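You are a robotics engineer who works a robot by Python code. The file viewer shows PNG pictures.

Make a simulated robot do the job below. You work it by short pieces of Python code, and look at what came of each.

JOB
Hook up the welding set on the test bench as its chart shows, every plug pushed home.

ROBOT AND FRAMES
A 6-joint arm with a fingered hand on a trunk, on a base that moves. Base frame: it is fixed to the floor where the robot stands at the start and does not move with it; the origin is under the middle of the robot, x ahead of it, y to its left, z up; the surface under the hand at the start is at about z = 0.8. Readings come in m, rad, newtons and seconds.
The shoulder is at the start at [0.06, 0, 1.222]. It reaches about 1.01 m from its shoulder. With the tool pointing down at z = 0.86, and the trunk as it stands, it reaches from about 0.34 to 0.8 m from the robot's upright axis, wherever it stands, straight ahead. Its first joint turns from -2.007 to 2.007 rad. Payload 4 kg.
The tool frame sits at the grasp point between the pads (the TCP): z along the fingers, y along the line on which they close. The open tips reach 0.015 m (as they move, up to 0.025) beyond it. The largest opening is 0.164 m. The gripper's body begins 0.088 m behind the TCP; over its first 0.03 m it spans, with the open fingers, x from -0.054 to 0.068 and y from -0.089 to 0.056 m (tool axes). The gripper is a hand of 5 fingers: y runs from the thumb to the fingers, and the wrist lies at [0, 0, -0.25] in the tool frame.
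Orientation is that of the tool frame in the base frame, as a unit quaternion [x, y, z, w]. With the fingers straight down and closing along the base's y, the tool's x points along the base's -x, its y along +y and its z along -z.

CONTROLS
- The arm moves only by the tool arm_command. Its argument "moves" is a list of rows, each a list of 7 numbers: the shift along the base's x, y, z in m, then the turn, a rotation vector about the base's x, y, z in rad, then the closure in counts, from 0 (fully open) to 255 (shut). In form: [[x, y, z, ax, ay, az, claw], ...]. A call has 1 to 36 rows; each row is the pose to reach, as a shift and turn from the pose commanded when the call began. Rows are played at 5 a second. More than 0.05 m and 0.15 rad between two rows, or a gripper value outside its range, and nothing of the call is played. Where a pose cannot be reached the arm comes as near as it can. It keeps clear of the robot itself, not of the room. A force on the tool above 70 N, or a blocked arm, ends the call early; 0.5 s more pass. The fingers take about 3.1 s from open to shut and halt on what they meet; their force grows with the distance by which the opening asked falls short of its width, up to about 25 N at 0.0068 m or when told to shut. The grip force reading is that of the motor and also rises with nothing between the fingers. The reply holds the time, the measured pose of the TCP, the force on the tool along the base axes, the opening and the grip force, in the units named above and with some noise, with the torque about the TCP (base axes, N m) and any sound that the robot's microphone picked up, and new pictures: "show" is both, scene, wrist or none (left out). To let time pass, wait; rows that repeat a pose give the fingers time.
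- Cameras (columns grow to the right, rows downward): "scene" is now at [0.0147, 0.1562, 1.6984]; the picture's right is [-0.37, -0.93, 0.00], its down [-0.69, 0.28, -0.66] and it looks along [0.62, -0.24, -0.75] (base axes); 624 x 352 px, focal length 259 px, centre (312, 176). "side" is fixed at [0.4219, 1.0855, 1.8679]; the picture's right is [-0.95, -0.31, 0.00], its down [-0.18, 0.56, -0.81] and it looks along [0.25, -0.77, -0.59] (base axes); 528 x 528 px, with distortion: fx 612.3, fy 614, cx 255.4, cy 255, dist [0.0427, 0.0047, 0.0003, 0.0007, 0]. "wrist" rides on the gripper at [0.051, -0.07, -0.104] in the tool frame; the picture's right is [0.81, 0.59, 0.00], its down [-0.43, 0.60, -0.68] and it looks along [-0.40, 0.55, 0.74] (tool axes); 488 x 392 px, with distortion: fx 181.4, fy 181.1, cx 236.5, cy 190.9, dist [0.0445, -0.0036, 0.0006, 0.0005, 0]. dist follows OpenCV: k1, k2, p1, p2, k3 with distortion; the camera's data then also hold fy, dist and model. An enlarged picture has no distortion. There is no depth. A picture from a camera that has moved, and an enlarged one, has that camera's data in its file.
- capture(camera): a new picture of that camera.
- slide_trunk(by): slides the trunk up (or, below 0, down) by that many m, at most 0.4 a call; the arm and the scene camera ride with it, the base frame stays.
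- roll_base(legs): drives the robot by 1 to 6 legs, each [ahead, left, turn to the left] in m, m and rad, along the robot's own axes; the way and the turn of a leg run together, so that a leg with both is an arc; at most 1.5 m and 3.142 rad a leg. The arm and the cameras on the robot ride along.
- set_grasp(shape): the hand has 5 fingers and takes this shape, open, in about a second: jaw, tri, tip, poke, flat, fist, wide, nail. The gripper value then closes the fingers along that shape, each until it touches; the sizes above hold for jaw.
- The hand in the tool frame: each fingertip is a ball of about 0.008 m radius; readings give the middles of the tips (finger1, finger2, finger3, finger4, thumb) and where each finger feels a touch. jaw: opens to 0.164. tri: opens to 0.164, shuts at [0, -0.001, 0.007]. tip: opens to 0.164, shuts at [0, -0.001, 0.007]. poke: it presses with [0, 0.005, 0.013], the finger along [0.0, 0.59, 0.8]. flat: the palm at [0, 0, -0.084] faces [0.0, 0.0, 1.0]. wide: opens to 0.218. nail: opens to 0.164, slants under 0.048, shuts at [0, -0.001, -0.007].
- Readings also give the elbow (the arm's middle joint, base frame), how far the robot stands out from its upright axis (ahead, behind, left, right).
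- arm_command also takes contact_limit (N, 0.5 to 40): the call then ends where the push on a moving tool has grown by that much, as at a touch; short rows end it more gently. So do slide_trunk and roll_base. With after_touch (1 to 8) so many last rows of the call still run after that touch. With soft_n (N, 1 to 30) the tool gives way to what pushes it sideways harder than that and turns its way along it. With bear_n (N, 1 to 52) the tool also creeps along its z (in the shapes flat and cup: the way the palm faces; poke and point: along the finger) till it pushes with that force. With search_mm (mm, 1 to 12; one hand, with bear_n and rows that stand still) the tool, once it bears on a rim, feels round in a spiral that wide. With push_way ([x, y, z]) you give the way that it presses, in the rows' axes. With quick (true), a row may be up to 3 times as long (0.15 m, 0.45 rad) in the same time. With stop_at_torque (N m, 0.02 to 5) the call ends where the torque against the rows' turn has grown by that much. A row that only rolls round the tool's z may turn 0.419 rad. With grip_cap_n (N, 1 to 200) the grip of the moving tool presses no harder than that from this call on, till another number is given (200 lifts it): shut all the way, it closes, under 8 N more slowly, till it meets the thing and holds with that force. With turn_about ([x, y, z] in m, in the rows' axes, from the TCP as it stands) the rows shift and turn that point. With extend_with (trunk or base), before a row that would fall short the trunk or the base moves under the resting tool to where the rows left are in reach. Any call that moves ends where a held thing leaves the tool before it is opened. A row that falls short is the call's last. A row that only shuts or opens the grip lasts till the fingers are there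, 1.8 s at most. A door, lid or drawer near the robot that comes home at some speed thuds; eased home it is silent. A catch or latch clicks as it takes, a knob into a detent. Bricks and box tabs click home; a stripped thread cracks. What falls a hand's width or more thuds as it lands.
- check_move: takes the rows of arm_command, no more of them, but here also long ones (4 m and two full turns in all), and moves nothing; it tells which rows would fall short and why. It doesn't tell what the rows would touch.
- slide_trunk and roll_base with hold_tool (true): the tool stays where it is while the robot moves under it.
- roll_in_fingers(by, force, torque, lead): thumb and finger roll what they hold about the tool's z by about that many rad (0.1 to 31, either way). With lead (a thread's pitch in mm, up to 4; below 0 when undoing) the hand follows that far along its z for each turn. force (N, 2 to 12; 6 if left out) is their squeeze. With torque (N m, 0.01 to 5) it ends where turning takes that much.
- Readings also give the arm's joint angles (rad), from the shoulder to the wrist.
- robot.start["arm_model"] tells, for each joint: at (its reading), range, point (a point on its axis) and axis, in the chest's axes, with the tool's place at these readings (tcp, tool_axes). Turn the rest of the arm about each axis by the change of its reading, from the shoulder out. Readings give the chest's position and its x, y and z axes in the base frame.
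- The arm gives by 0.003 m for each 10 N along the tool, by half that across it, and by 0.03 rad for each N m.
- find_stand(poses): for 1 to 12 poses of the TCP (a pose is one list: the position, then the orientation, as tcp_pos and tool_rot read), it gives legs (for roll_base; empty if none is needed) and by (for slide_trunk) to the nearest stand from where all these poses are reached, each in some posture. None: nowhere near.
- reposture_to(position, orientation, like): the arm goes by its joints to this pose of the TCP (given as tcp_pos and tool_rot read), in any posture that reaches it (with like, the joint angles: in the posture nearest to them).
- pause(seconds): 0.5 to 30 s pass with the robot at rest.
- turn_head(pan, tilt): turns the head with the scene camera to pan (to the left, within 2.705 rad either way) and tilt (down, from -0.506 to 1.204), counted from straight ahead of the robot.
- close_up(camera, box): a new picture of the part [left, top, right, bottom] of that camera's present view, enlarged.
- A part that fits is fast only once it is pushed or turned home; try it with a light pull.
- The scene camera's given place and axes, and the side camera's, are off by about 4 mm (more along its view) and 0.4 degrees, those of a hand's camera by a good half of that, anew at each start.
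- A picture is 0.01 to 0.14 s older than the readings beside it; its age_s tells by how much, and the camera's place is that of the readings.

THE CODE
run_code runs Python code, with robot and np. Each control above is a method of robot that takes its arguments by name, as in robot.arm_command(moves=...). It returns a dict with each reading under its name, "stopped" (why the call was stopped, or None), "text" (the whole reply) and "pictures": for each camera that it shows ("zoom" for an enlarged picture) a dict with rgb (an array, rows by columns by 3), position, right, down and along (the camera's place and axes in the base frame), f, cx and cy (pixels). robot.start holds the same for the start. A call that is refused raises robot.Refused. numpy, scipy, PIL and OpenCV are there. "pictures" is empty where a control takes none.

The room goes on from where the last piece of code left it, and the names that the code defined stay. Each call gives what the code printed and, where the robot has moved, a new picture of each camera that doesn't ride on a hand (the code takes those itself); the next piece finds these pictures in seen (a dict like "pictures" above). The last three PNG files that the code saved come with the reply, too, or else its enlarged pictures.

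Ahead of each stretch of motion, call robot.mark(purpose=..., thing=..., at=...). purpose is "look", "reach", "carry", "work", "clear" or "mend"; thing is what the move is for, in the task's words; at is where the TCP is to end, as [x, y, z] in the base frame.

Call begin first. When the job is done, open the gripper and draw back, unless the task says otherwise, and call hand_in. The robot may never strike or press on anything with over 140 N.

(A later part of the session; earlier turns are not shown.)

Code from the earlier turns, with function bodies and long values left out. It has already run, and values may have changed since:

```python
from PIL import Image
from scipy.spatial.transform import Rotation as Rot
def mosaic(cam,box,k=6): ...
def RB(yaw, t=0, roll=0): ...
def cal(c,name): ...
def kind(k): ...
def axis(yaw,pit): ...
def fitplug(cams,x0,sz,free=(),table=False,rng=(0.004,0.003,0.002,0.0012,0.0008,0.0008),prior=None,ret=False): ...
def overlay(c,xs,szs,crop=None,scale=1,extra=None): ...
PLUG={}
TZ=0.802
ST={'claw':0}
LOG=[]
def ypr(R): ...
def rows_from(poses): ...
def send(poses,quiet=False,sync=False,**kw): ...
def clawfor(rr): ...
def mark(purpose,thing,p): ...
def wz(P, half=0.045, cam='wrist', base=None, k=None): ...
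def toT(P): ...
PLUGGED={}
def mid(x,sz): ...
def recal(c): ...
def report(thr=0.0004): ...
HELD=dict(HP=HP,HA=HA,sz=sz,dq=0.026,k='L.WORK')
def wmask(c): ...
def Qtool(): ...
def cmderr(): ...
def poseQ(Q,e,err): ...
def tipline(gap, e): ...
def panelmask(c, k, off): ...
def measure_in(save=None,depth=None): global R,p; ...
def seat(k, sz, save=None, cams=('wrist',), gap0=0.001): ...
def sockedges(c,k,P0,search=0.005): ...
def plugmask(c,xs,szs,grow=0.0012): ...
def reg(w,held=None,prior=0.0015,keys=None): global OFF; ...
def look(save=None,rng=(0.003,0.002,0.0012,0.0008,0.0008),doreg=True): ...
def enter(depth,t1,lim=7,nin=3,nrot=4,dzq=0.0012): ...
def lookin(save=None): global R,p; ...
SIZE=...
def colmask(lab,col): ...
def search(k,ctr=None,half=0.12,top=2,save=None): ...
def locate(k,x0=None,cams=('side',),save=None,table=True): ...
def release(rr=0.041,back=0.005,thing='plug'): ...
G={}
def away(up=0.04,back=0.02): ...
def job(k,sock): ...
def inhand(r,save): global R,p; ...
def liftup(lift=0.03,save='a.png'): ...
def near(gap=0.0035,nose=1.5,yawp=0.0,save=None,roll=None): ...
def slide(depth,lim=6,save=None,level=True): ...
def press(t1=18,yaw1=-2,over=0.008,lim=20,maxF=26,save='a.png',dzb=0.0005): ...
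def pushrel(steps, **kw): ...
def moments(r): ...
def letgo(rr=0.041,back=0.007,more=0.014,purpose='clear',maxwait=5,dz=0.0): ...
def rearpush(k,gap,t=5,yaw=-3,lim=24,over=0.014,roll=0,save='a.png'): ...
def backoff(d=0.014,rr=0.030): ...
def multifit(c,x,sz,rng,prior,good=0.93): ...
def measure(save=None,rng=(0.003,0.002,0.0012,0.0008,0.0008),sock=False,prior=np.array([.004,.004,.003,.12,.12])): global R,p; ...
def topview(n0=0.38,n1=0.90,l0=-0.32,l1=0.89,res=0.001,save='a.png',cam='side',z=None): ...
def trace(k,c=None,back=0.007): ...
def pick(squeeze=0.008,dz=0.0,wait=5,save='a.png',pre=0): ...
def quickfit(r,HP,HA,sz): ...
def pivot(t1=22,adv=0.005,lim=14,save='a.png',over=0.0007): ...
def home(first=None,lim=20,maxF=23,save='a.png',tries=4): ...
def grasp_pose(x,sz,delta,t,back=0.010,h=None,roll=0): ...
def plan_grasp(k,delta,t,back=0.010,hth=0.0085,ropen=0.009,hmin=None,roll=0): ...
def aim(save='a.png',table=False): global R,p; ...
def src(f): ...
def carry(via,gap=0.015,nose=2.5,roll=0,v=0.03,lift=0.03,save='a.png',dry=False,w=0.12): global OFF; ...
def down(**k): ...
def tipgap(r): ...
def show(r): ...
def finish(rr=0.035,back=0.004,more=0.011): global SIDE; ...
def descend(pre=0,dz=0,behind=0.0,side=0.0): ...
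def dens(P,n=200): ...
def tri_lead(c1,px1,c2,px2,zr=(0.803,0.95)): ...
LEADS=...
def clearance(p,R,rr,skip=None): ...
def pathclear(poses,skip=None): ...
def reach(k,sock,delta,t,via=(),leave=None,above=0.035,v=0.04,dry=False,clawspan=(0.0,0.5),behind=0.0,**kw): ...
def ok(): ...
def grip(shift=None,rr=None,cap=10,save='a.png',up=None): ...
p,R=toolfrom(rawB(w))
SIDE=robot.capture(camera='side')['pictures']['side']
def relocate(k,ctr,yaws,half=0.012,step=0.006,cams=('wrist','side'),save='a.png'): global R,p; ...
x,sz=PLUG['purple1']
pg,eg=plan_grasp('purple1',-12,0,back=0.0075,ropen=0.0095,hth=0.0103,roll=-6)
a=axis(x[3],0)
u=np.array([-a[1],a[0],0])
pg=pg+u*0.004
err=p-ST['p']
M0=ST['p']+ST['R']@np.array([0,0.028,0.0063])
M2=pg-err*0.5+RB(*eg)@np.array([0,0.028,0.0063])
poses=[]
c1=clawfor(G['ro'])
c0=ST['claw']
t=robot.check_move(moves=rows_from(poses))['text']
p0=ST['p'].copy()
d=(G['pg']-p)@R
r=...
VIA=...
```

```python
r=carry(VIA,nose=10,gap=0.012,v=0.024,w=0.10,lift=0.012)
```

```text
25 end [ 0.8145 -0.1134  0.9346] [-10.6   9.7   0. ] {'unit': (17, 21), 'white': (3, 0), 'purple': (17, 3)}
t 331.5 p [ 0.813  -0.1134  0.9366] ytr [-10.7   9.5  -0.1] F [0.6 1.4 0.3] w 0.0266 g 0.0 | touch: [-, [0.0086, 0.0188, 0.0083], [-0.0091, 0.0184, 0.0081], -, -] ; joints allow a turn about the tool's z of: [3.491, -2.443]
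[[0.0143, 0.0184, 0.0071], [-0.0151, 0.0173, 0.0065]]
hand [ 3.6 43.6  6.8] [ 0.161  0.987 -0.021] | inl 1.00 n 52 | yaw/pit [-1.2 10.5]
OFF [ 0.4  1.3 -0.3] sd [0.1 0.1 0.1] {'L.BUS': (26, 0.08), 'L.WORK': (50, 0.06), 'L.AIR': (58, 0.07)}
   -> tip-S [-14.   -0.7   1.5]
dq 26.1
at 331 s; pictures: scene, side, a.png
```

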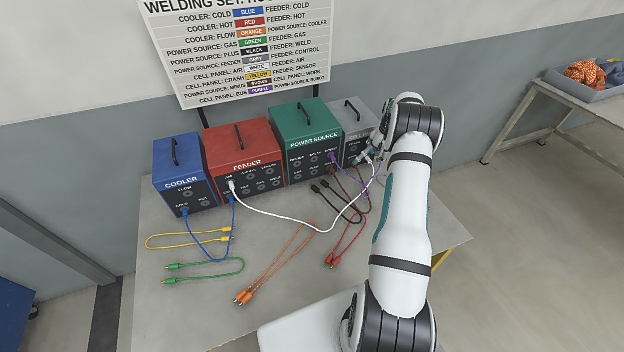

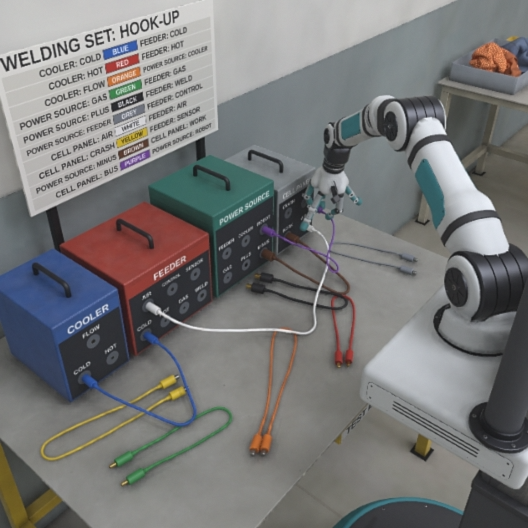

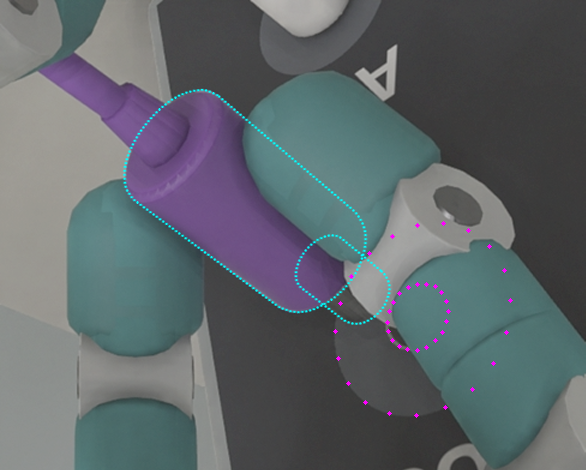

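```python
def insert(nose=9.5,depth=0.005,t1=22,rr=0.036,roll=None,fin=True,yawp=None):
    Lp=HELD['sz'][3]; yawp=0.5*np.sign(HELD['HA'][0]) if yawp is None else yawp
    tip=near(nose=nose,yawp=yawp,gap=0.003,save='c.png',roll=roll)
    if np.hypot(tip[1],tip[2])>0.003 or HELD['inl']<0.85: print('STOP: not lined up'); return
    gap=slide(depth,level=False,lim=5,save='c.png')
    if gap>Lp-0.002: print('STOP: pin not in'); return
    gap=pivot(t1=t1,save='c.png')
    if 'snap' not in LOG[-1]['text']:
        if gap>Lp-0.004: print('STOP: pivot'); return
        gap=home(save='c.png')
    if 'snap' in LOG[-1]['text'] and gap<0.0015 and fin: return finish(rr=rr)
    print('STOP: end')
r=insert()
```

```text
t 332.8 p [ 0.8256 -0.1166  0.9357] ytr [-8.9  8.5  0.3] F [-0.   0.1  0.5] w 0.0282 g 0.1 | touch: [-, [0.0089, 0.0182, 0.0073], [-0.0094, 0.0178, 0.0076], -, -] ; joints allow a turn about the tool's z of: [3.491, -2.443]
hand [ 3.1 43.9  7.1] [ 0.155  0.988 -0.025] | inl 0.95 n 55 | yaw/pit [0.1 9.9]
OFF [0.1 0.5 1.1] sd [0.1 0.1 0.1] {'L.BUS': (35, 0.16), 'L.WORK': (48, 0.05), 'L.AIR': (66, 0.08)}
   -> tip-S [-1.4 -1.8 -1.2]
knuckle room 5.6
t 334.1 p [ 0.8307 -0.1139  0.935 ] ytr [-8.9  8.4  0.2] F [-2.4 -0.8 -0.8] w 0.027 g 0.1 | touch: [-, [0.009, 0.018, 0.0068], [-0.0087, 0.0165, 0.0076], -, -] ; joints allow a turn about the tool's z of: [3.491, -2.443]
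[[0.0143, 0.0184, 0.0071], [-0.0151, 0.0173, 0.0065]]
OFF [ 0.   1.1 -0.7] sd [0.1 0.1 0.1] {'L.CRASH': (27, 0.17), 'L.BUS': (46, 0.11), 'L.WORK': (52, 0.06), 'L.AIR': (66, 0.1)}
hand [ 1.9 44.1  7.7] [ 0.125  0.992 -0.032] | inl 0.96 n 49 | face gap 8.0, axis at panel [-0.8 -1.2] yaw/pit [-1.7 10.2]
t 335.9 p [ 0.8345 -0.115   0.9342] ytr [-8.5 21.3  0.1] F [-5.1 -0.5 -3.4] w 0.0276 g 0.0 | touch: [-, [0.0092, 0.0166, 0.008], [-0.0091, 0.0159, 0.0065], -, -] ; joints allow a turn about the tool's z of: [3.665, -2.269]
[[0.0132, 0.0164, 0.0061], [-0.0134, 0.0176, 0.0058]]
   moment at socket [0.03 0.09 0.03]
OFF [ 1.2  0.8 -0.5] sd [0.1 0.1 0.1] {'L.CRASH': (58, 0.12), 'L.BUS': (25, 0.1), 'L.WORK': (49, 0.09), 'L.AIR': (58, 0.12)}
hand [ 2.7 40.3 14.3] [0.149 0.96  0.239] | inl 1.00 n 42 | face gap 5.8, axis at panel [-0.1 -0.4] yaw/pit [0.1 7.2]
t 337.4 p [ 0.8405 -0.1149  0.9372] ytr [-8.6 21.1  0.2] F [-15.1   0.   -5. ] w 0.0268 g 0.0 | touch: [-, [0.0093, 0.0141, 0.007], [-0.0092, 0.0131, 0.0055], -, -] ; joints allow a turn about the tool's z of: [3.665, -2.269]
[[0.0125, 0.0134, 0.0054], [-0.0138, 0.0142, 0.0057]]
   moment at socket [ 0.01  0.04 -0.03]
t 338.6 p [ 0.8442 -0.1148  0.9378] ytr [-8.9 21.7  0.2] F [-14.8  -1.4  -1.3] w 0.0275 g 0.1 | touch: [-, [0.0084, 0.0141, 0.0095], [-0.0096, 0.0136, 0.0059], -, -] ; joints allow a turn about the tool's z of: [3.665, -2.269] ; heard: snap
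[[0.0141, 0.0148, 0.0058], [-0.0148, 0.0146, 0.0064]]
   moment at socket [0.01 0.11 0.06]
OFF [ 1.2  0.7 -1.1] sd [0.1 0.  0.1] {'L.CRASH': (89, 0.12), 'L.BUS': (25, 0.14), 'L.WORK': (52, 0.07), 'L.AIR': (67, 0.11)}
hand [ 2.1 36.3 15.4] [0.121 0.936 0.33 ] | inl 1.00 n 43 | face gap -0.1, axis at panel [ 0.2 -0.1] yaw/pit [-1.8  2.2]
t 340.9 p [ 0.8332 -0.1138  0.9424] ytr [-8.5 23.  -0.2] F [-7.2 -1.1  1.9] w 0.0566 g 0.2 | mean force: [-7.63, 5.6, 0.33] ; touch: [-, [0.0222, 0.0536, -0.0063], -, -, -] ; joints allow a turn about the tool's z of: [3.665, -2.269]
[[0.009, 0.0337, 0.0051], [-0.019, 0.0298, 0.0059]]
341.4 [[0.0173, 0.0331, 0.0066], [-0.0213, 0.029, 0.0067]] [-6.8 -2.1  1.6] True False
341.9 [[0.0247, 0.0303, 0.0076], [-0.0213, 0.029, 0.0067]] [-4.1 -1.   0.6] True False
342.4 [[0.025, 0.0299, 0.0078], [-0.0213, 0.029, 0.0067]] [-3.3  0.4 -1.2] True False
342.9 [[0.0237, 0.0295, 0.0072], [-0.0213, 0.029, 0.0067]] [-3.3  1.7  0.1] True False
343.4 [[0.0211, 0.0304, 0.0068], [-0.0213, 0.029, 0.0067]] [-2.8  0.3 -0.3] True False
OFF [ 1.  -0.5  0.2] sd [0.1 0.  0.1] {'L.CRASH': (87, 0.1), 'L.BUS': (44, 0.11), 'L.WORK': (45, 0.07), 'L.AIR': (65, 0.09)}
L.BUS face-S [-0.5  0.1 -0.1] [-0.2  2.1] inl 1.00 n 87
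8 ['L.WORK', 'P.MINUS', 'F.COLD', 'C.COLD', 'L.AIR', 'F.AIR', 'P.ROBOT', 'L.BUS']
at 343 s; pictures: scene, side, c.png, b.png, a.png
```

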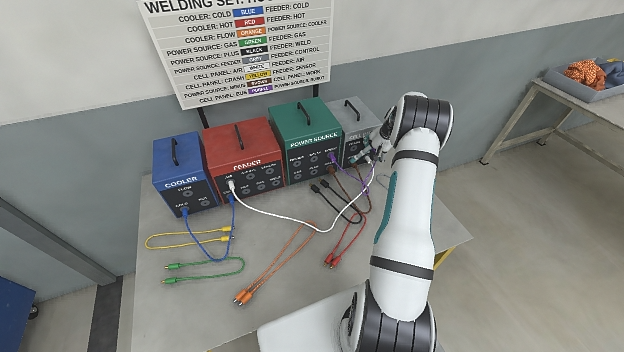

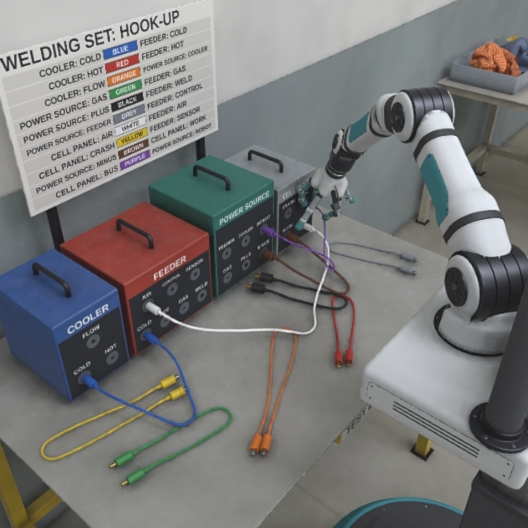

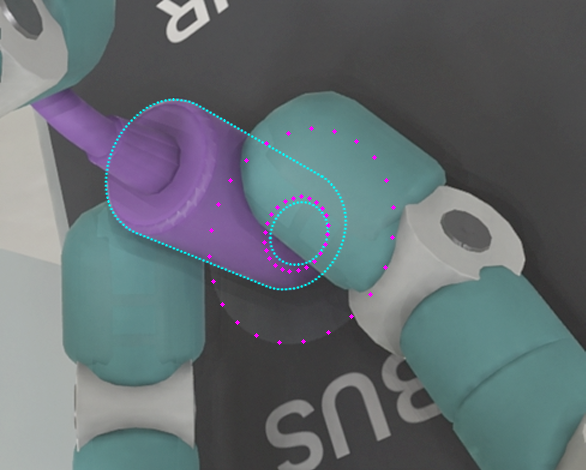

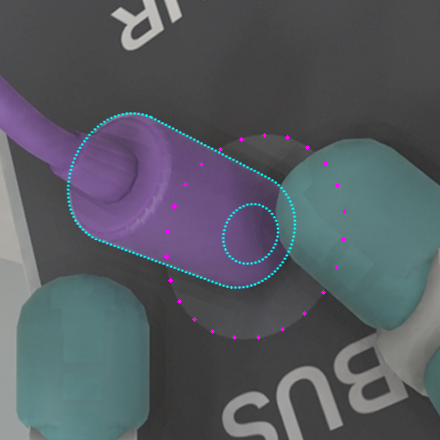

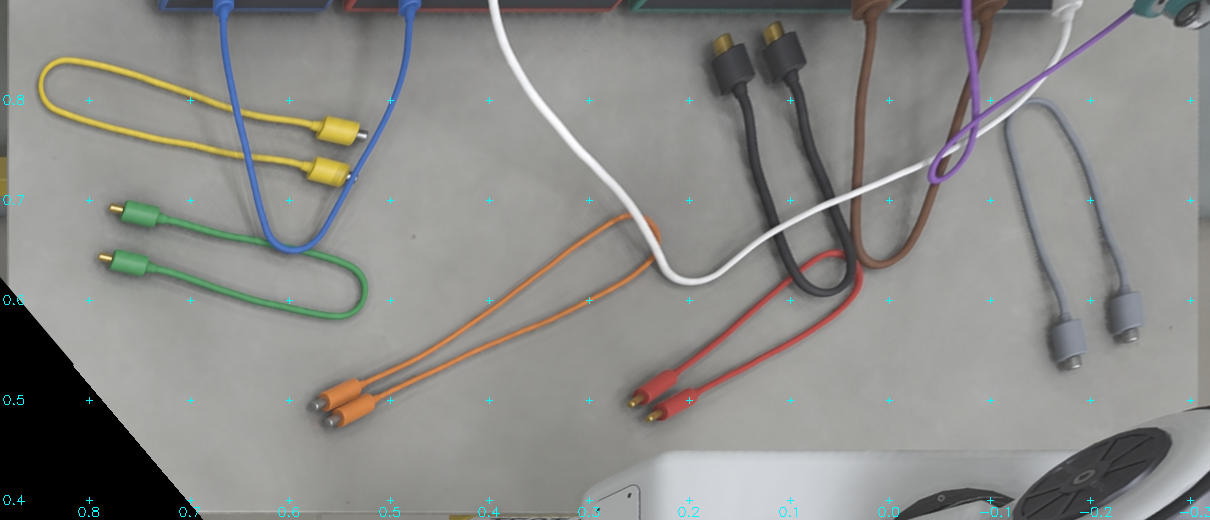

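```python
locate('black1',[0.846,0.163,15]); locate('black1'); locate('black2',[0.857,0.112,20]); locate('black2',save='b.png'); trace('black1'); trace('black2')
cs=cal(mosaic('side',[230,190,370,340],k=4),'side'); cc=cal(mosaic('scene',[280,130,400,240],k=5.4),'scene')
h=min(cs['rgb'].shape[0],cc['rgb'].shape[0]); Image.fromarray(np.hstack([cs['rgb'][:h],cc['rgb'][:h]])).save('a.png'); print(cs['rgb'].shape)
```

```text
black1 [0.8433 0.1627 0.8155] [4.1 0. ] moved [-2.7 -0.3] inl 0.76 n 67
black1 [0.8435 0.1627 0.8155] [3.5 0. ] moved [0.2 0.1] inl 0.76 n 71
black2 [0.8553 0.1124 0.8155] [4.9 0. ] moved [-1.7  0.4] inl 0.60 n 50
black2 [0.8547 0.1134 0.8155] [6.4 0. ] moved [-0.5  1. ] inl 0.67 n 54
lead offset (left +) behind Q: {22: -4.7, 32: -12.0, 42: -14.7, 52: -16.9, 62: -18.8, 72: -20.2, 82: -21.6}
lead offset (left +) behind Q: {22: -4.3, 32: -11.3, 42: -13.8, 52: -16.2, 62: -18.5, 72: -20.5, 82: -23.0}
(600, 560, 3)
at 343 s; pictures: b.png, a.png
```

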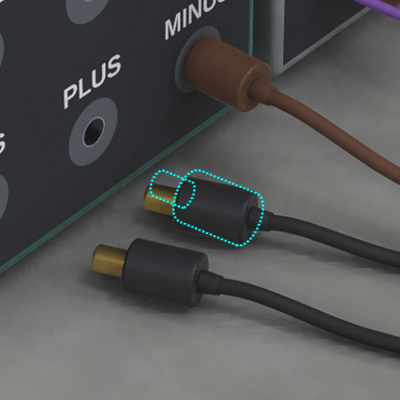

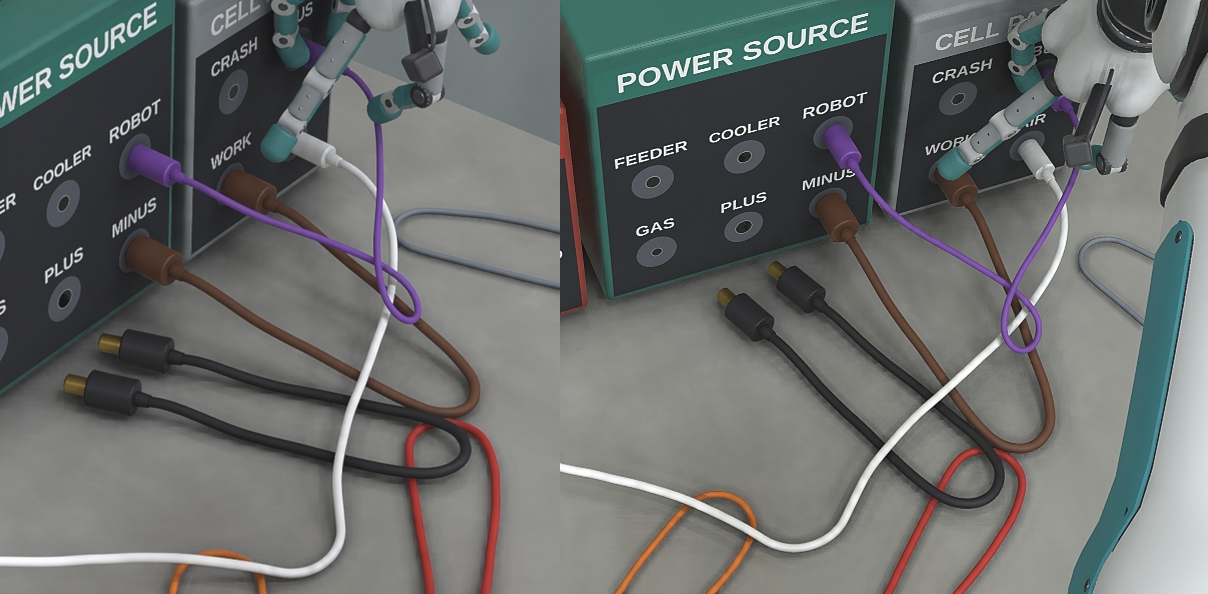

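```python
def locate2(k,x0,cams=('side','scene'),save=None,dy=(-10,0,10),dp=(-0.004,0,0.004)):
    sz=SIZE[kind(k)]; x=np.r_[x0[0],x0[1],TZ+sz[0],np.radians(x0[2]),0]; M=mid(x,sz)
    cl=[wz(M,0.045,nm,base=SIDE if nm=='side' else None) for nm in cams]; best=[]
    for a in dy:
      for dn in dp:
        for dl in dp:
            yw=x[3]+np.radians(a); f=M+[dn,dl,0]+axis(yw,0)*np.linalg.norm(x[:3]-M)
            try: x1,_,inf=fitplug(cl[:1],np.r_[f,yw,0],sz,table=True,rng=(0.003,0.002,0.001),prior=np.array([.006,.006,.004,.2,.15]))
            except Exception: continue
            if inf['n']>0: best.append((inf['inl']**2*inf['n'],x1))
    best.sort(key=lambda t:-t[0]); x1,_,inf=fitplug(cl,best[0][1],sz,table=True,rng=(0.0015,0.001,0.001),prior=np.array([.004,.004,.004,.15,.15]))
    print(k,x1[:3],np.round(np.degrees(x1[3:]),1),'inl %.2f n %d'%(inf['inl'],inf['n'])); PLUG[k]=(x1,sz)
    im=np.hstack([overlay(c,[x1],[sz],scale=1.0,crop=170) for c in cl])
    if save: Image.fromarray(im).save(save)
    return im
a=locate2('black1',[0.846,0.166,20]); b=locate2('black2',[0.857,0.116,22]); Image.fromarray(np.hstack([a,b])).save('a.png'); trace('black1'); trace('black2')
P1=tri_lead(cs,[(190,184),(230,205),(280,226),(330,243),(380,264)],cc,[[(300,175),(325,210),(370,243),(420,270),(455,293),(475,320)]]); print(np.round(P1,3))
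P2=tri_lead(cs,[(378,120),(380,170),(378,220),(382,270),(398,310)],cc,[[(517,140),(513,185),(490,230),(460,275),(445,315),(450,345)]]); print(np.round(P2,3))
```

```text
black1 [0.8411 0.1702 0.8153] [19.7 -0.2] inl 0.90 n 250
black2 [0.8527 0.1198 0.8154] [20.7 -0.1] inl 0.90 n 239
lead offset (left +) behind Q: {22: -1.3, 32: -2.7, 42: -2.9, 52: -2.1, 62: -1.3, 72: 0.3, 82: 2.1}
lead offset (left +) behind Q: {22: -1.4, 32: -3.0, 42: -3.2, 52: -2.9, 62: -2.7, 72: -1.8, 82: -1.7}
[[ 0.836  0.07   0.934  0.327]
 [ 0.804  0.066  0.929  0.234]
 [ 0.777  0.044  0.912  0.258]
 [ 0.758  0.01   0.888  0.053]
 [ 0.738 -0.024  0.86   0.324]]
[[ 0.803 -0.109  0.912  0.335]
 [ 0.788 -0.093  0.883  0.186]
 [ 0.761 -0.052  0.873  0.081]
 [ 0.728 -0.011  0.867  0.098]
 [ 0.707 -0.003  0.847  0.287]]
at 343 s; pictures: a.png
```

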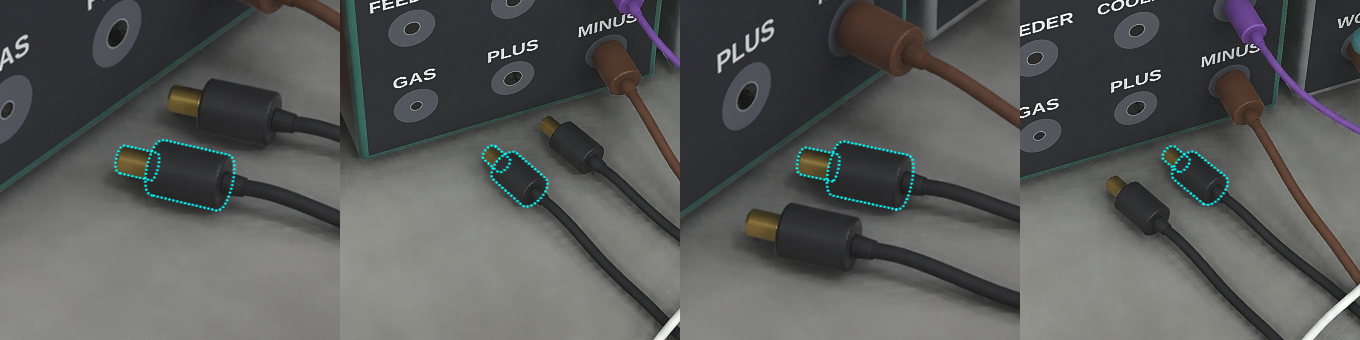

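```python
LEADS['purple']=np.vstack([dens(np.r_[[[0.849,0.071,0.937]],P1[1:,:3],[[0.71,-0.035,0.835],[0.69,-0.02,0.83]]],50),dens(np.r_[[[0.849,-0.118,0.937],[0.825,-0.116,0.931]],P2[:,:3],[[0.69,-0.02,0.83]]],50)])
LEADS['brown']=dens([(0.849,0.071,0.857),(0.80,0.068,0.848),(0.72,0.05,0.82),(0.65,0.032,0.807),(0.635,0.01,0.807),(0.66,-0.015,0.807),(0.73,-0.03,0.822),(0.80,-0.04,0.85),(0.849,-0.04,0.857)],90)
VIA=[((0.775,0.03,0.995),(2,8,0)),((0.785,0.15,0.94),(9,3,-4))]
for roll in(0,-6): reach('black1','F.WELD',-10,3,via=VIA,back=0.0085,ropen=0.007,roll=roll,dry=True)
```

```text
grasp [0.7893 0.1567 0.8194] [9.7 3.  0. ] h 12.0 rc 33.3 thumb at 11.7
13 {'table': (34, 10), 'unit': (28, 10), 'plugs': (31, 5), 'brown': (22, 10), 'purple': (-10, 8)} at grasp {'table': (-1, 0), 'unit': (28, 0), 'plugs': (35, 0), 'white': (37, 0), 'brown': (-3, 0), 'purple': (32, 0)}
grasp [0.7892 0.1572 0.8194] [ 9.7  3.  -6. ] h 12.0 rc 33.3 thumb at 11.7
13 {'table': (34, 10), 'unit': (29, 10), 'plugs': (30, 5), 'brown': (29, 10), 'purple': (-6, 8)} at grasp {'table': (-1, 0), 'unit': (29, 0), 'white': (38, 0), 'brown': (3, 0), 'purple': (37, 0)}
at 343 s; pictures: scene, side
```

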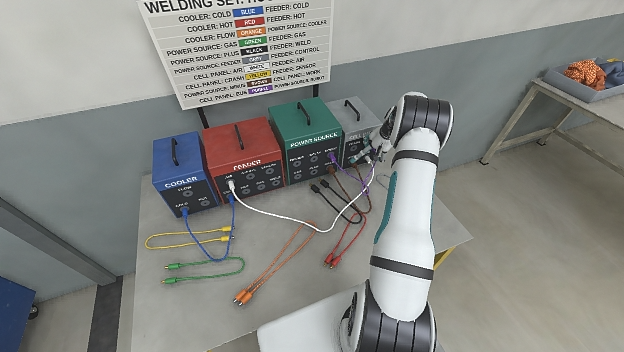

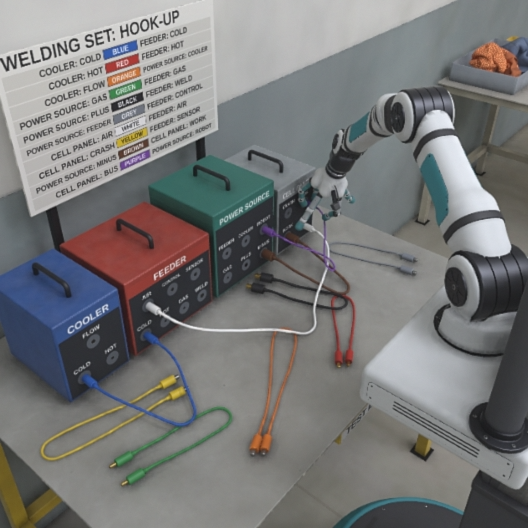

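```python
VIA=[((0.775,0.05,1.0),(2,8,0)),((0.775,0.19,0.955),(8,4,-3)),((0.783,0.185,0.885),(9.7,3,-5))]
reach('black1','F.WELD',-10,3,via=VIA,back=0.0085,ropen=0.007,roll=-5,dry=True)
```

```text
grasp [0.7892 0.1571 0.8194] [ 9.7  3.  -5. ] h 12.0 rc 33.3 thumb at 11.7
15 {'table': (34, 12), 'unit': (29, 12), 'brown': (28, 12), 'purple': (13, 12)} at grasp {'table': (-1, 0), 'unit': (29, 0), 'plugs': (39, 0), 'white': (37, 0), 'brown': (2, 0), 'purple': (37, 0)}
at 343 s; pictures: scene, side
```

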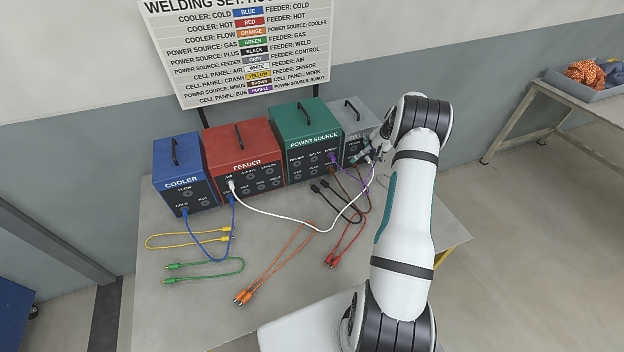

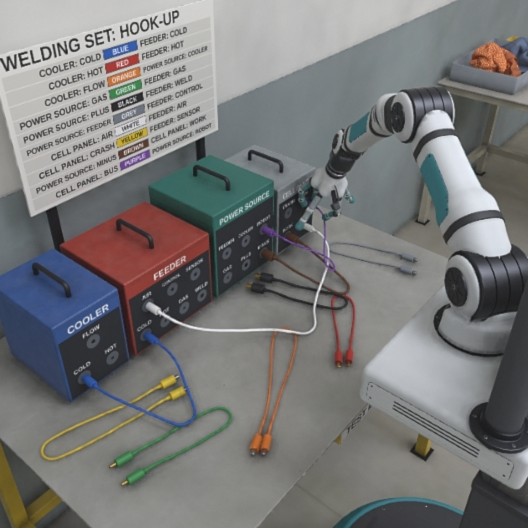

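```python
r=reach('black1','F.WELD',-10,3,via=VIA,back=0.0085,ropen=0.007,roll=-5,v=0.035,clawspan=(0.3,0.7))
if ok(): r=down(dz=-0.0002)
```

```text
grasp [0.7892 0.1571 0.8194] [ 9.7  3.  -5. ] h 12.0 rc 33.3 thumb at 11.7
17 {'table': (34, 14), 'unit': (29, 14), 'brown': (28, 14), 'purple': (13, 14)} at grasp {'table': (-1, 0), 'unit': (29, 0), 'plugs': (39, 0), 'white': (37, 0), 'brown': (2, 0), 'purple': (37, 0)}
t 347.2 p [0.7885 0.1561 0.8532] ytr [ 9.6  3.  -4.7] F [0.4 0.5 0.2] w 0.0633 g 0.1 | joints allow a turn about the tool's z of: [3.142, -2.618]
[[0.0233, 0.0315, 0.0072], [-0.0221, 0.0313, 0.0066]]
aim black1 d [ 3.4 -1.  -1.7] [2.  2.6] inl 0.97 n 111 track [-0.3 -1.3 -1.5] [0.1 0.  0.2]
t 349.5 p [0.7928 0.1531 0.8229] ytr [11.7  2.6 -4.9] F [-0.   0.1  3.5] w 0.062 g 0.1 | joints allow a turn about the tool's z of: [3.316, -2.618] ; stopped in row 8: the force on the tool changed by as much as was asked; the commanded pose now lies on the row's line, as far along as the tool got
[[0.0233, 0.0315, 0.0072], [-0.0221, 0.0313, 0.0066]]
aim black1 d [ 1.9 -3.8  2.1] [-2.1  4.4] inl 0.97 n 120 track [0. 0. 0.] [0. 0. 0.]
corr tool [ 1.7 -3.   3.8] yaw err -4.1 face [ 2.2 50.4  7.8]
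at 350 s; pictures: scene, side, a.png
```

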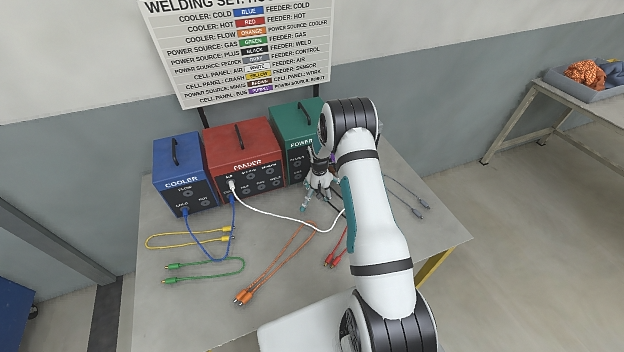

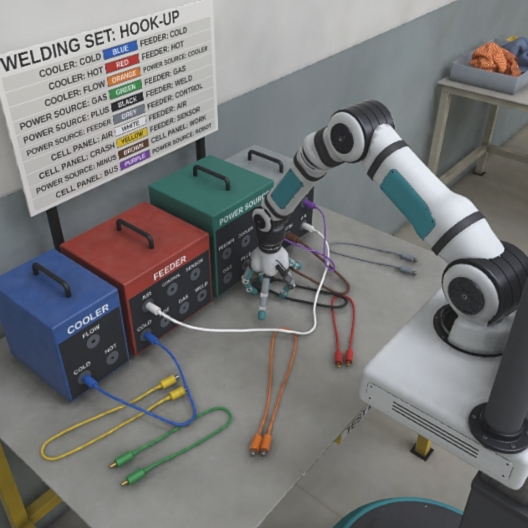

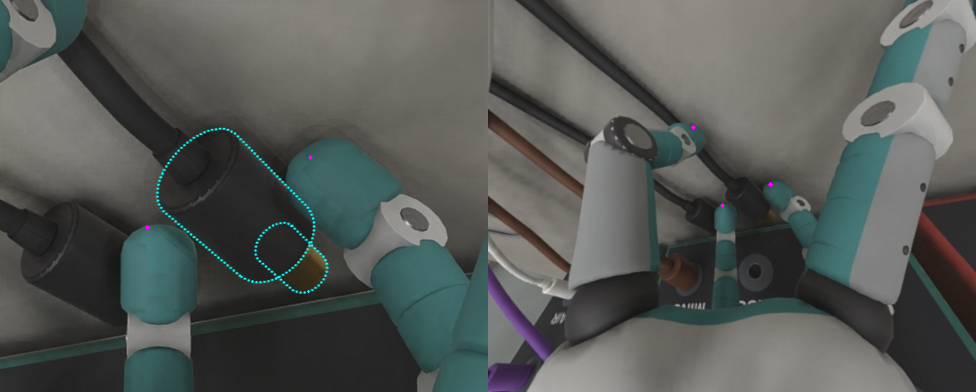

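```python
x=G['x'].copy(); x[4]=0; x[2]=TZ+0.013; PLUG['black1']=(x,SIZE['weld'])
pg,eg=plan_grasp('black1',-12,3,back=0.0085,ropen=0.007,roll=-5); p0=ST['p'].copy(); R0=ST['R']; Rg=RB(*eg); rv=Rot.from_matrix(Rg@R0.T).as_rotvec(); c=ST['claw']
poses=[(np.r_[(p0+(pg-p0)*u)[:2],z],Rot.from_rotvec(rv*u).as_matrix()@R0,c) for u,z in((0.1,p0[2]+0.003),(0.6,p0[2]+0.003),(1,p0[2]+0.001),(1,pg[2]+0.001),(1,pg[2]-0.0003))]
mark('reach',G['thing'],pg); r=send(poses,contact_limit=4); ST['yaw']=eg[0]; aim(); d=(G['pg']-p)@R; G['d']=d; print('corr tool',np.round(d*1000,1),'yaw err %.1f'%(G['eg'][0]-ypr(R)[0]),'face',np.round(toT(G['x'][:3])*1000,1))
```

```text
grasp [0.7904 0.1561 0.8194] [ 5.6  3.  -5. ] h 12.0 rc 33.5 thumb at 14.0
t 351.8 p [0.7903 0.155  0.82  ] ytr [ 5.8  3.5 -4.9] F [ 0.4 -0.1  0.2] w 0.062 g 0.1 | joints allow a turn about the tool's z of: [3.142, -2.793]
aim black1 d [-0.3  0.4 -2.2] [ 0.1 -0.5] inl 0.98 n 100 track [ 1.6 -0.1 -0.9] [ 0.1  0.4 -0. ]
corr tool [ 0.6 -1.9  0.1] yaw err 0.0 face [ 6.1 51.1  7.5]
at 352 s; pictures: scene, side, a.png
```

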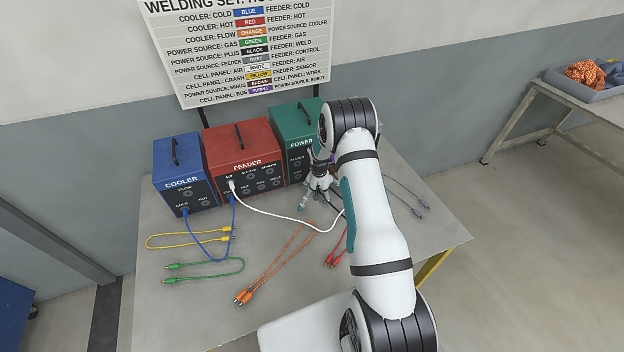

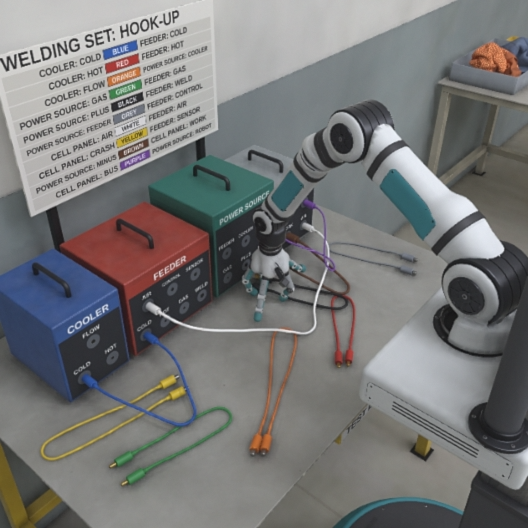

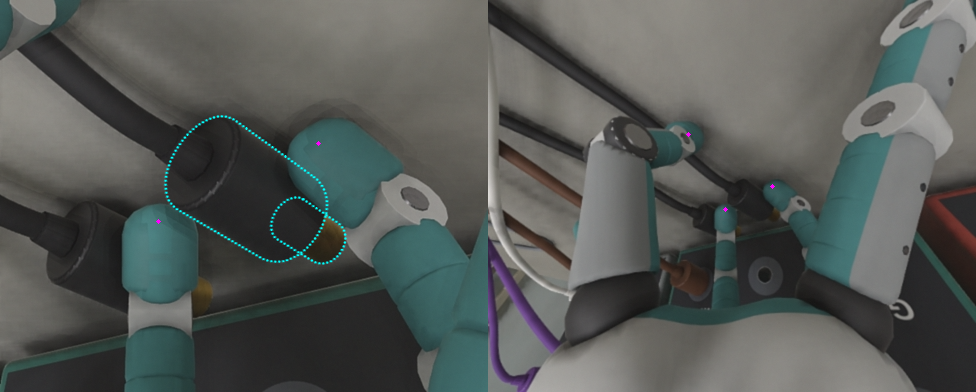

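```python
r=grip(cap=11,up=-0.0005)
VIA=[((0.778,0.175,0.858),(3,4,-4)),((0.765,0.235,0.868),(-6,5,-2)),((0.785,0.305,0.862),(-11,6,0))]
carry(VIA,nose=6,gap=0.011,v=0.016,w=0.10,lift=0.02,dry=True)
```

```text
352.5 g 5.0 w 0.0431 gap 39.8 [[113.6, -36.9, -11.1], [19.8, 24.5, 7.4], [-20.0, 25.2, 7.0], [-0.4, -30.2, 6.4]] [0, 1, 1, 0, 1] [-0.5 -0.6  1.8]
   353.0 g 0.0 w 0.0398 gap 38.4 [[107.3, -35.3, -5.5], [19.5, 17.9, 4.5], [-18.8, 20.3, 5.6], [-0.2, -19.8, 3.1]] [0, 1, 1, 0, 0] [ 0.3 -0.8 -0.8]
   353.9 g 0.1 w 0.0389 gap 37.9 [[113.0, -35.8, -10.1], [19.2, 23.5, 8.3], [-18.7, 23.6, 8.5], [-0.3, -30.1, 7.6]] [0, 1, 1, 0, 1] [-1.3  0.8  2.8]
   354.6 g 0.1 w 0.0402 gap 37.7 [[113.0, -35.8, -10.1], [19.0, 23.9, 7.0], [-18.7, 23.6, 8.5], [-0.1, -27.9, 6.2]] [0, 1, 1, 0, 0] [0.3 0.6 0.4]
hand [ 3.8 49.6  7. ] [0.19  0.98  0.052] | inl 0.95 n 75 | yaw/pit [16.9 -0.5]
dq 26.4 Q [-1.3 23.8  5.6]
axis below tips -2.1 tips from rear [12.7  5.3]
16 end [0.8065 0.3252 0.8542] [-11.    9.2   0. ] {'table': (32, 12), 'unit': (22, 12), 'white': (9, 6), 'brown': (29, 0), 'purple': (32, 0)}
at 355 s; pictures: scene, side, a.png
```

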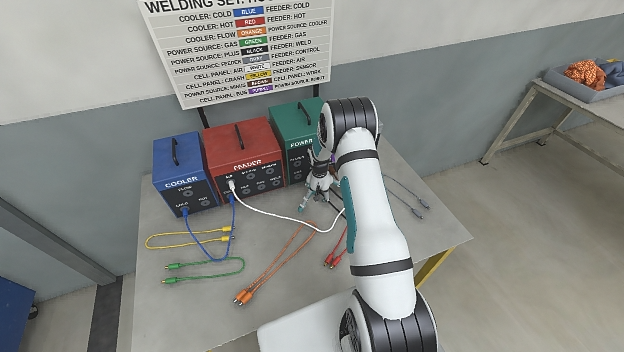

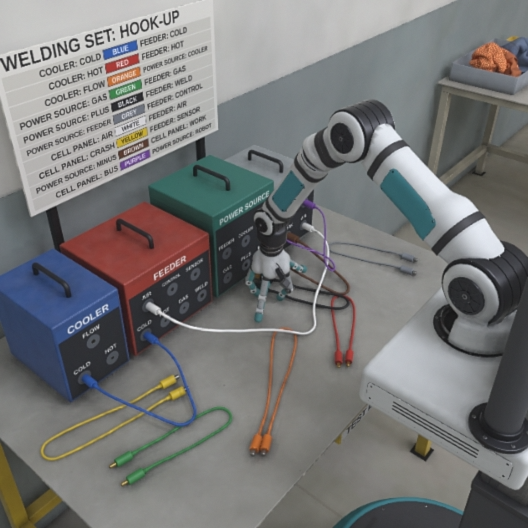

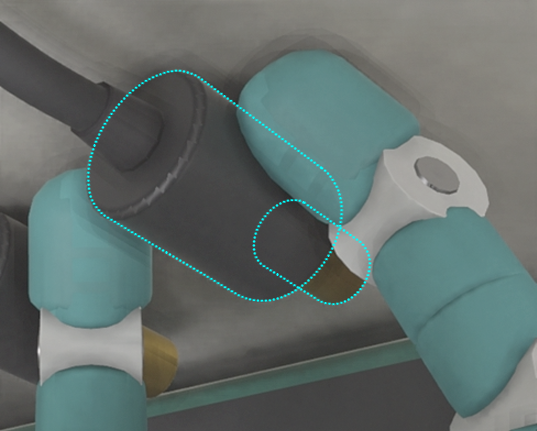

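```python
r=robot.pause(seconds=0.6); show(r)
r=carry(VIA,nose=6,gap=0.011,v=0.014,w=0.10,lift=0.02)
```

```text
355.1 g 0.1 w 0.04 gap 36.3 [[113.0, -35.8, -10.1], [17.3, 22.9, 7.2], [-19.0, 23.3, 6.8], [-0.6, -28.3, 6.8]] [0, 1, 1, 0, 0] [ 0.4 -0.6  1.8]
18 end [0.8065 0.3252 0.8542] [-11.    9.2   0. ] {'table': (32, 14), 'unit': (22, 14), 'white': (9, 7), 'brown': (26, 0), 'purple': (28, 0)}
t 359.6 p [0.8057 0.3255 0.851 ] ytr [-10.7   9.5  -0.3] F [ 0.4  0.6 -1.1] w 0.0388 g 0.1 | touch: [-, [0.013, 0.0227, 0.007], [-0.0131, 0.0218, 0.0076], -, -] ; joints allow a turn about the tool's z of: [2.618, -3.316]
[[0.0178, 0.0225, 0.0072], [-0.0178, 0.022, 0.0072]]
hand [ 3.1 47.5  5.5] [0.175 0.984 0.033] | inl 0.94 n 69 | yaw/pit [-0.5  7.3]
OFF [ 0.4 -0.4 -0.1] sd [0.1 0.1 0.1] {'F.HOT': (75, 0.11), 'F.GAS': (17, 0.12), 'F.WELD': (60, 0.1), 'P.GAS': (94, 0.1)}
   -> tip-S [-13.2   0.1  -1.5]
dq 25.7
at 360 s; pictures: scene, side, a.png
```

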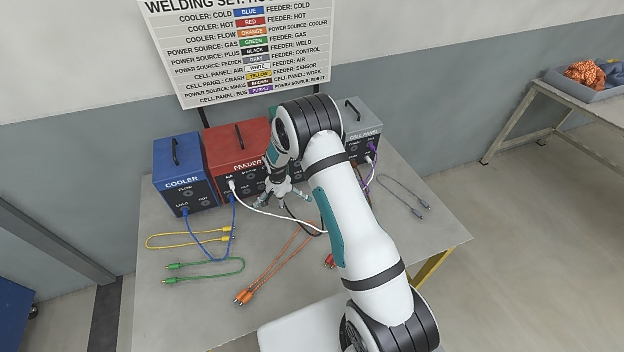

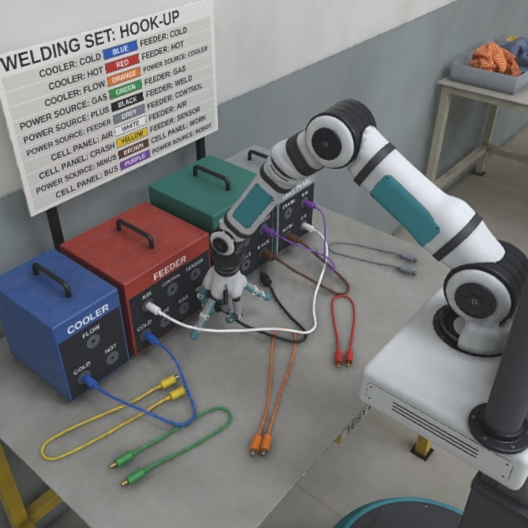

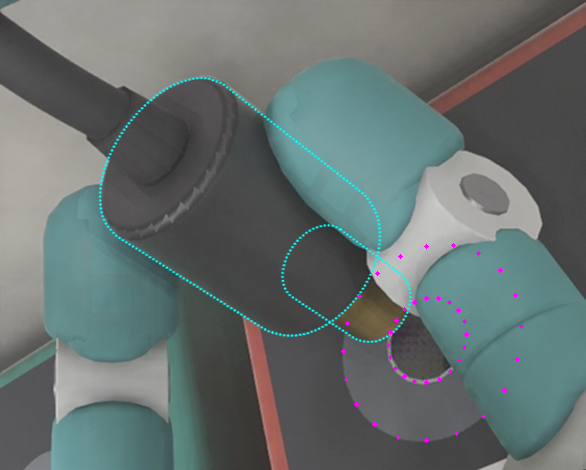

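```python
def finish(rr=None):
    global SIDE
    k=HELD['k']; weld=HELD['sz'][0]>0.012
    r=letgo(rr=0.042,back=0.008,more=0.015) if weld else letgo(rr=0.0355,back=0.006,more=0.013)
    w=robot.capture(camera='wrist')['pictures']['wrist']; reg(w); x=seat(k,HELD['sz'],'b.png'); PLUGGED[k]=HELD['sz'][0]; print(len(PLUGGED),list(PLUGGED))
    SIDE=robot.capture(camera='side')['pictures']['side']; topview(0.38,0.90,-0.32,0.89,0.001,save='a.png'); return r
r=insert(nose=6,depth=0.008,t1=21)
```

```text
t 360.7 p [0.8161 0.3239 0.8548] ytr [-9.8  8.3 -0.2] F [ 0.2  0.1 -0.8] w 0.0393 g 0.1 | touch: [-, [0.0138, 0.0224, 0.0072], [-0.0132, 0.0222, 0.0069], -, -] ; joints allow a turn about the tool's z of: [2.618, -3.316]
hand [ 2.9 47.6  5.4] [0.169 0.985 0.036] | inl 0.96 n 71 | yaw/pit [0.1 6. ]
OFF [ 0.5 -0.1  1.5] sd [0.  0.1 0. ] {'F.HOT': (79, 0.11), 'F.GAS': (32, 0.08), 'F.WELD': (32, 0.06), 'P.GAS': (158, 0.11), 'P.PLUS': (155, 0.13)}
   -> tip-S [-3.6  0.   1. ]
knuckle room 11.7
t 362.4 p [0.8262 0.3237 0.8538] ytr [-9.6  8.  -0.3] F [-4.1 -0.5 -0.5] w 0.04 g 0.1 | touch: [-, [0.0136, 0.0215, 0.0066], [-0.0133, 0.0213, 0.0072], -, -] ; joints allow a turn about the tool's z of: [2.618, -3.316]
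[[0.017, 0.0221, 0.0069], [-0.0181, 0.0215, 0.0074]]
OFF [ 0.3 -0.4  0.3] sd [0. 0. 0.] {'F.HOT': (91, 0.1), 'F.GAS': (38, 0.14), 'F.WELD': (28, 0.06), 'P.GAS': (168, 0.12), 'P.PLUS': (127, 0.12)}
hand [ 2.8 47.1  5.6] [0.182 0.983 0.03 ] | inl 0.94 n 67 | face gap 10.3, axis at panel [-1.1 -1.2] yaw/pit [0.9 6.2]
t 364.0 p [0.8323 0.3245 0.8523] ytr [-10.   20.8  -0.5] F [-3.4 -1.  -5.1] w 0.0381 g 0.0 | touch: [-, [0.0144, 0.0213, 0.007], [-0.0121, 0.0197, 0.0072], -, -] ; joints allow a turn about the tool's z of: [2.269, -3.84]
[[0.0178, 0.0197, 0.0065], [-0.0172, 0.0207, 0.0064]]
   moment at socket [-0.01  0.02  0.  ]
OFF [ 0.   0.1 -0.2] sd [0. 0. 0.] {'F.HOT': (76, 0.16), 'F.GAS': (119, 0.12), 'F.WELD': (21, 0.11), 'P.GAS': (171, 0.14), 'P.PLUS': (68, 0.26)}
hand [ 2.8 43.8 11.9] [0.11  0.935 0.336] | inl 0.92 n 64 | face gap 6.0, axis at panel [-1.2 -1. ] yaw/pit [-3.5  1.2]
t 365.5 p [0.8408 0.3227 0.853 ] ytr [-9.6 20.8 -0.3] F [-13.2   0.1  -2. ] w 0.0384 g 0.0 | touch: [-, [0.0134, 0.0169, 0.005], [-0.0128, 0.0162, 0.0054], -, -] ; joints allow a turn about the tool's z of: [2.269, -3.665]
[[0.017, 0.0163, 0.0045], [-0.018, 0.0168, 0.0047]]
   moment at socket [-0.    0.04  0.05]
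t 366.6 p [0.8419 0.3213 0.8519] ytr [-9.5 21.6 -0.3] F [-14.7  -0.2  -3.2] w 0.039 g 0.0 | touch: [-, [0.0125, 0.0182, 0.0062], [-0.0117, 0.0187, 0.0061], -, -] ; joints allow a turn about the tool's z of: [2.269, -3.665] ; heard: snap
[[0.0183, 0.0179, 0.0063], [-0.0167, 0.0208, 0.0067]]
   moment at socket [-0.05 -0.14  0.11]
OFF [ 1.3 -0.7  0.2] sd [0.1 0.  0. ] {'F.HOT': (54, 0.21), 'F.GAS': (135, 0.12), 'F.WELD': (22, 0.11), 'P.GAS': (149, 0.14)}
hand [ 3.5 39.7 10.2] [0.15  0.926 0.346] | inl 1.00 n 58 | face gap 0.5, axis at panel [-0.4 -0.2] yaw/pit [-0.8  1. ]
t 368.9 p [0.8278 0.3257 0.8589] ytr [-8.8 22.8  0.3] F [-2.   3.3  5.6] w 0.0672 g 0.1 | mean force: [-1.73, 5.72, 4.91] ; touch: [-, [0.0123, 0.0448, 0.0157], -, -, -] ; joints allow a turn about the tool's z of: [2.094, -3.84]
[[0.0163, 0.0423, 0.0054], [-0.016, 0.0311, 0.0047]]
369.4 [[0.0199, 0.0356, 0.0064], [-0.0237, 0.0335, 0.0065]] [0.5 1.2 1.4] True False
369.9 [[0.0207, 0.0325, 0.0065], [-0.0243, 0.0338, 0.0063]] [-0.3  0.4 -0.6] False False
OFF [ 0.4 -1.1  0.6] sd [0. 0. 0.] {'F.HOT': (63, 0.17), 'F.GAS': (119, 0.09), 'F.WELD': (27, 0.13), 'P.GAS': (179, 0.14), 'P.PLUS': (175, 0.17)}
F.WELD face-S [-0.8  0.   0. ] [-0.2  0.8] inl 0.97 n 89
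9 ['L.WORK', 'P.MINUS', 'F.COLD', 'C.COLD', 'L.AIR', 'F.AIR', 'P.ROBOT', 'L.BUS', 'F.WELD']
at 370 s; pictures: scene, side, c.png, b.png, a.png
```

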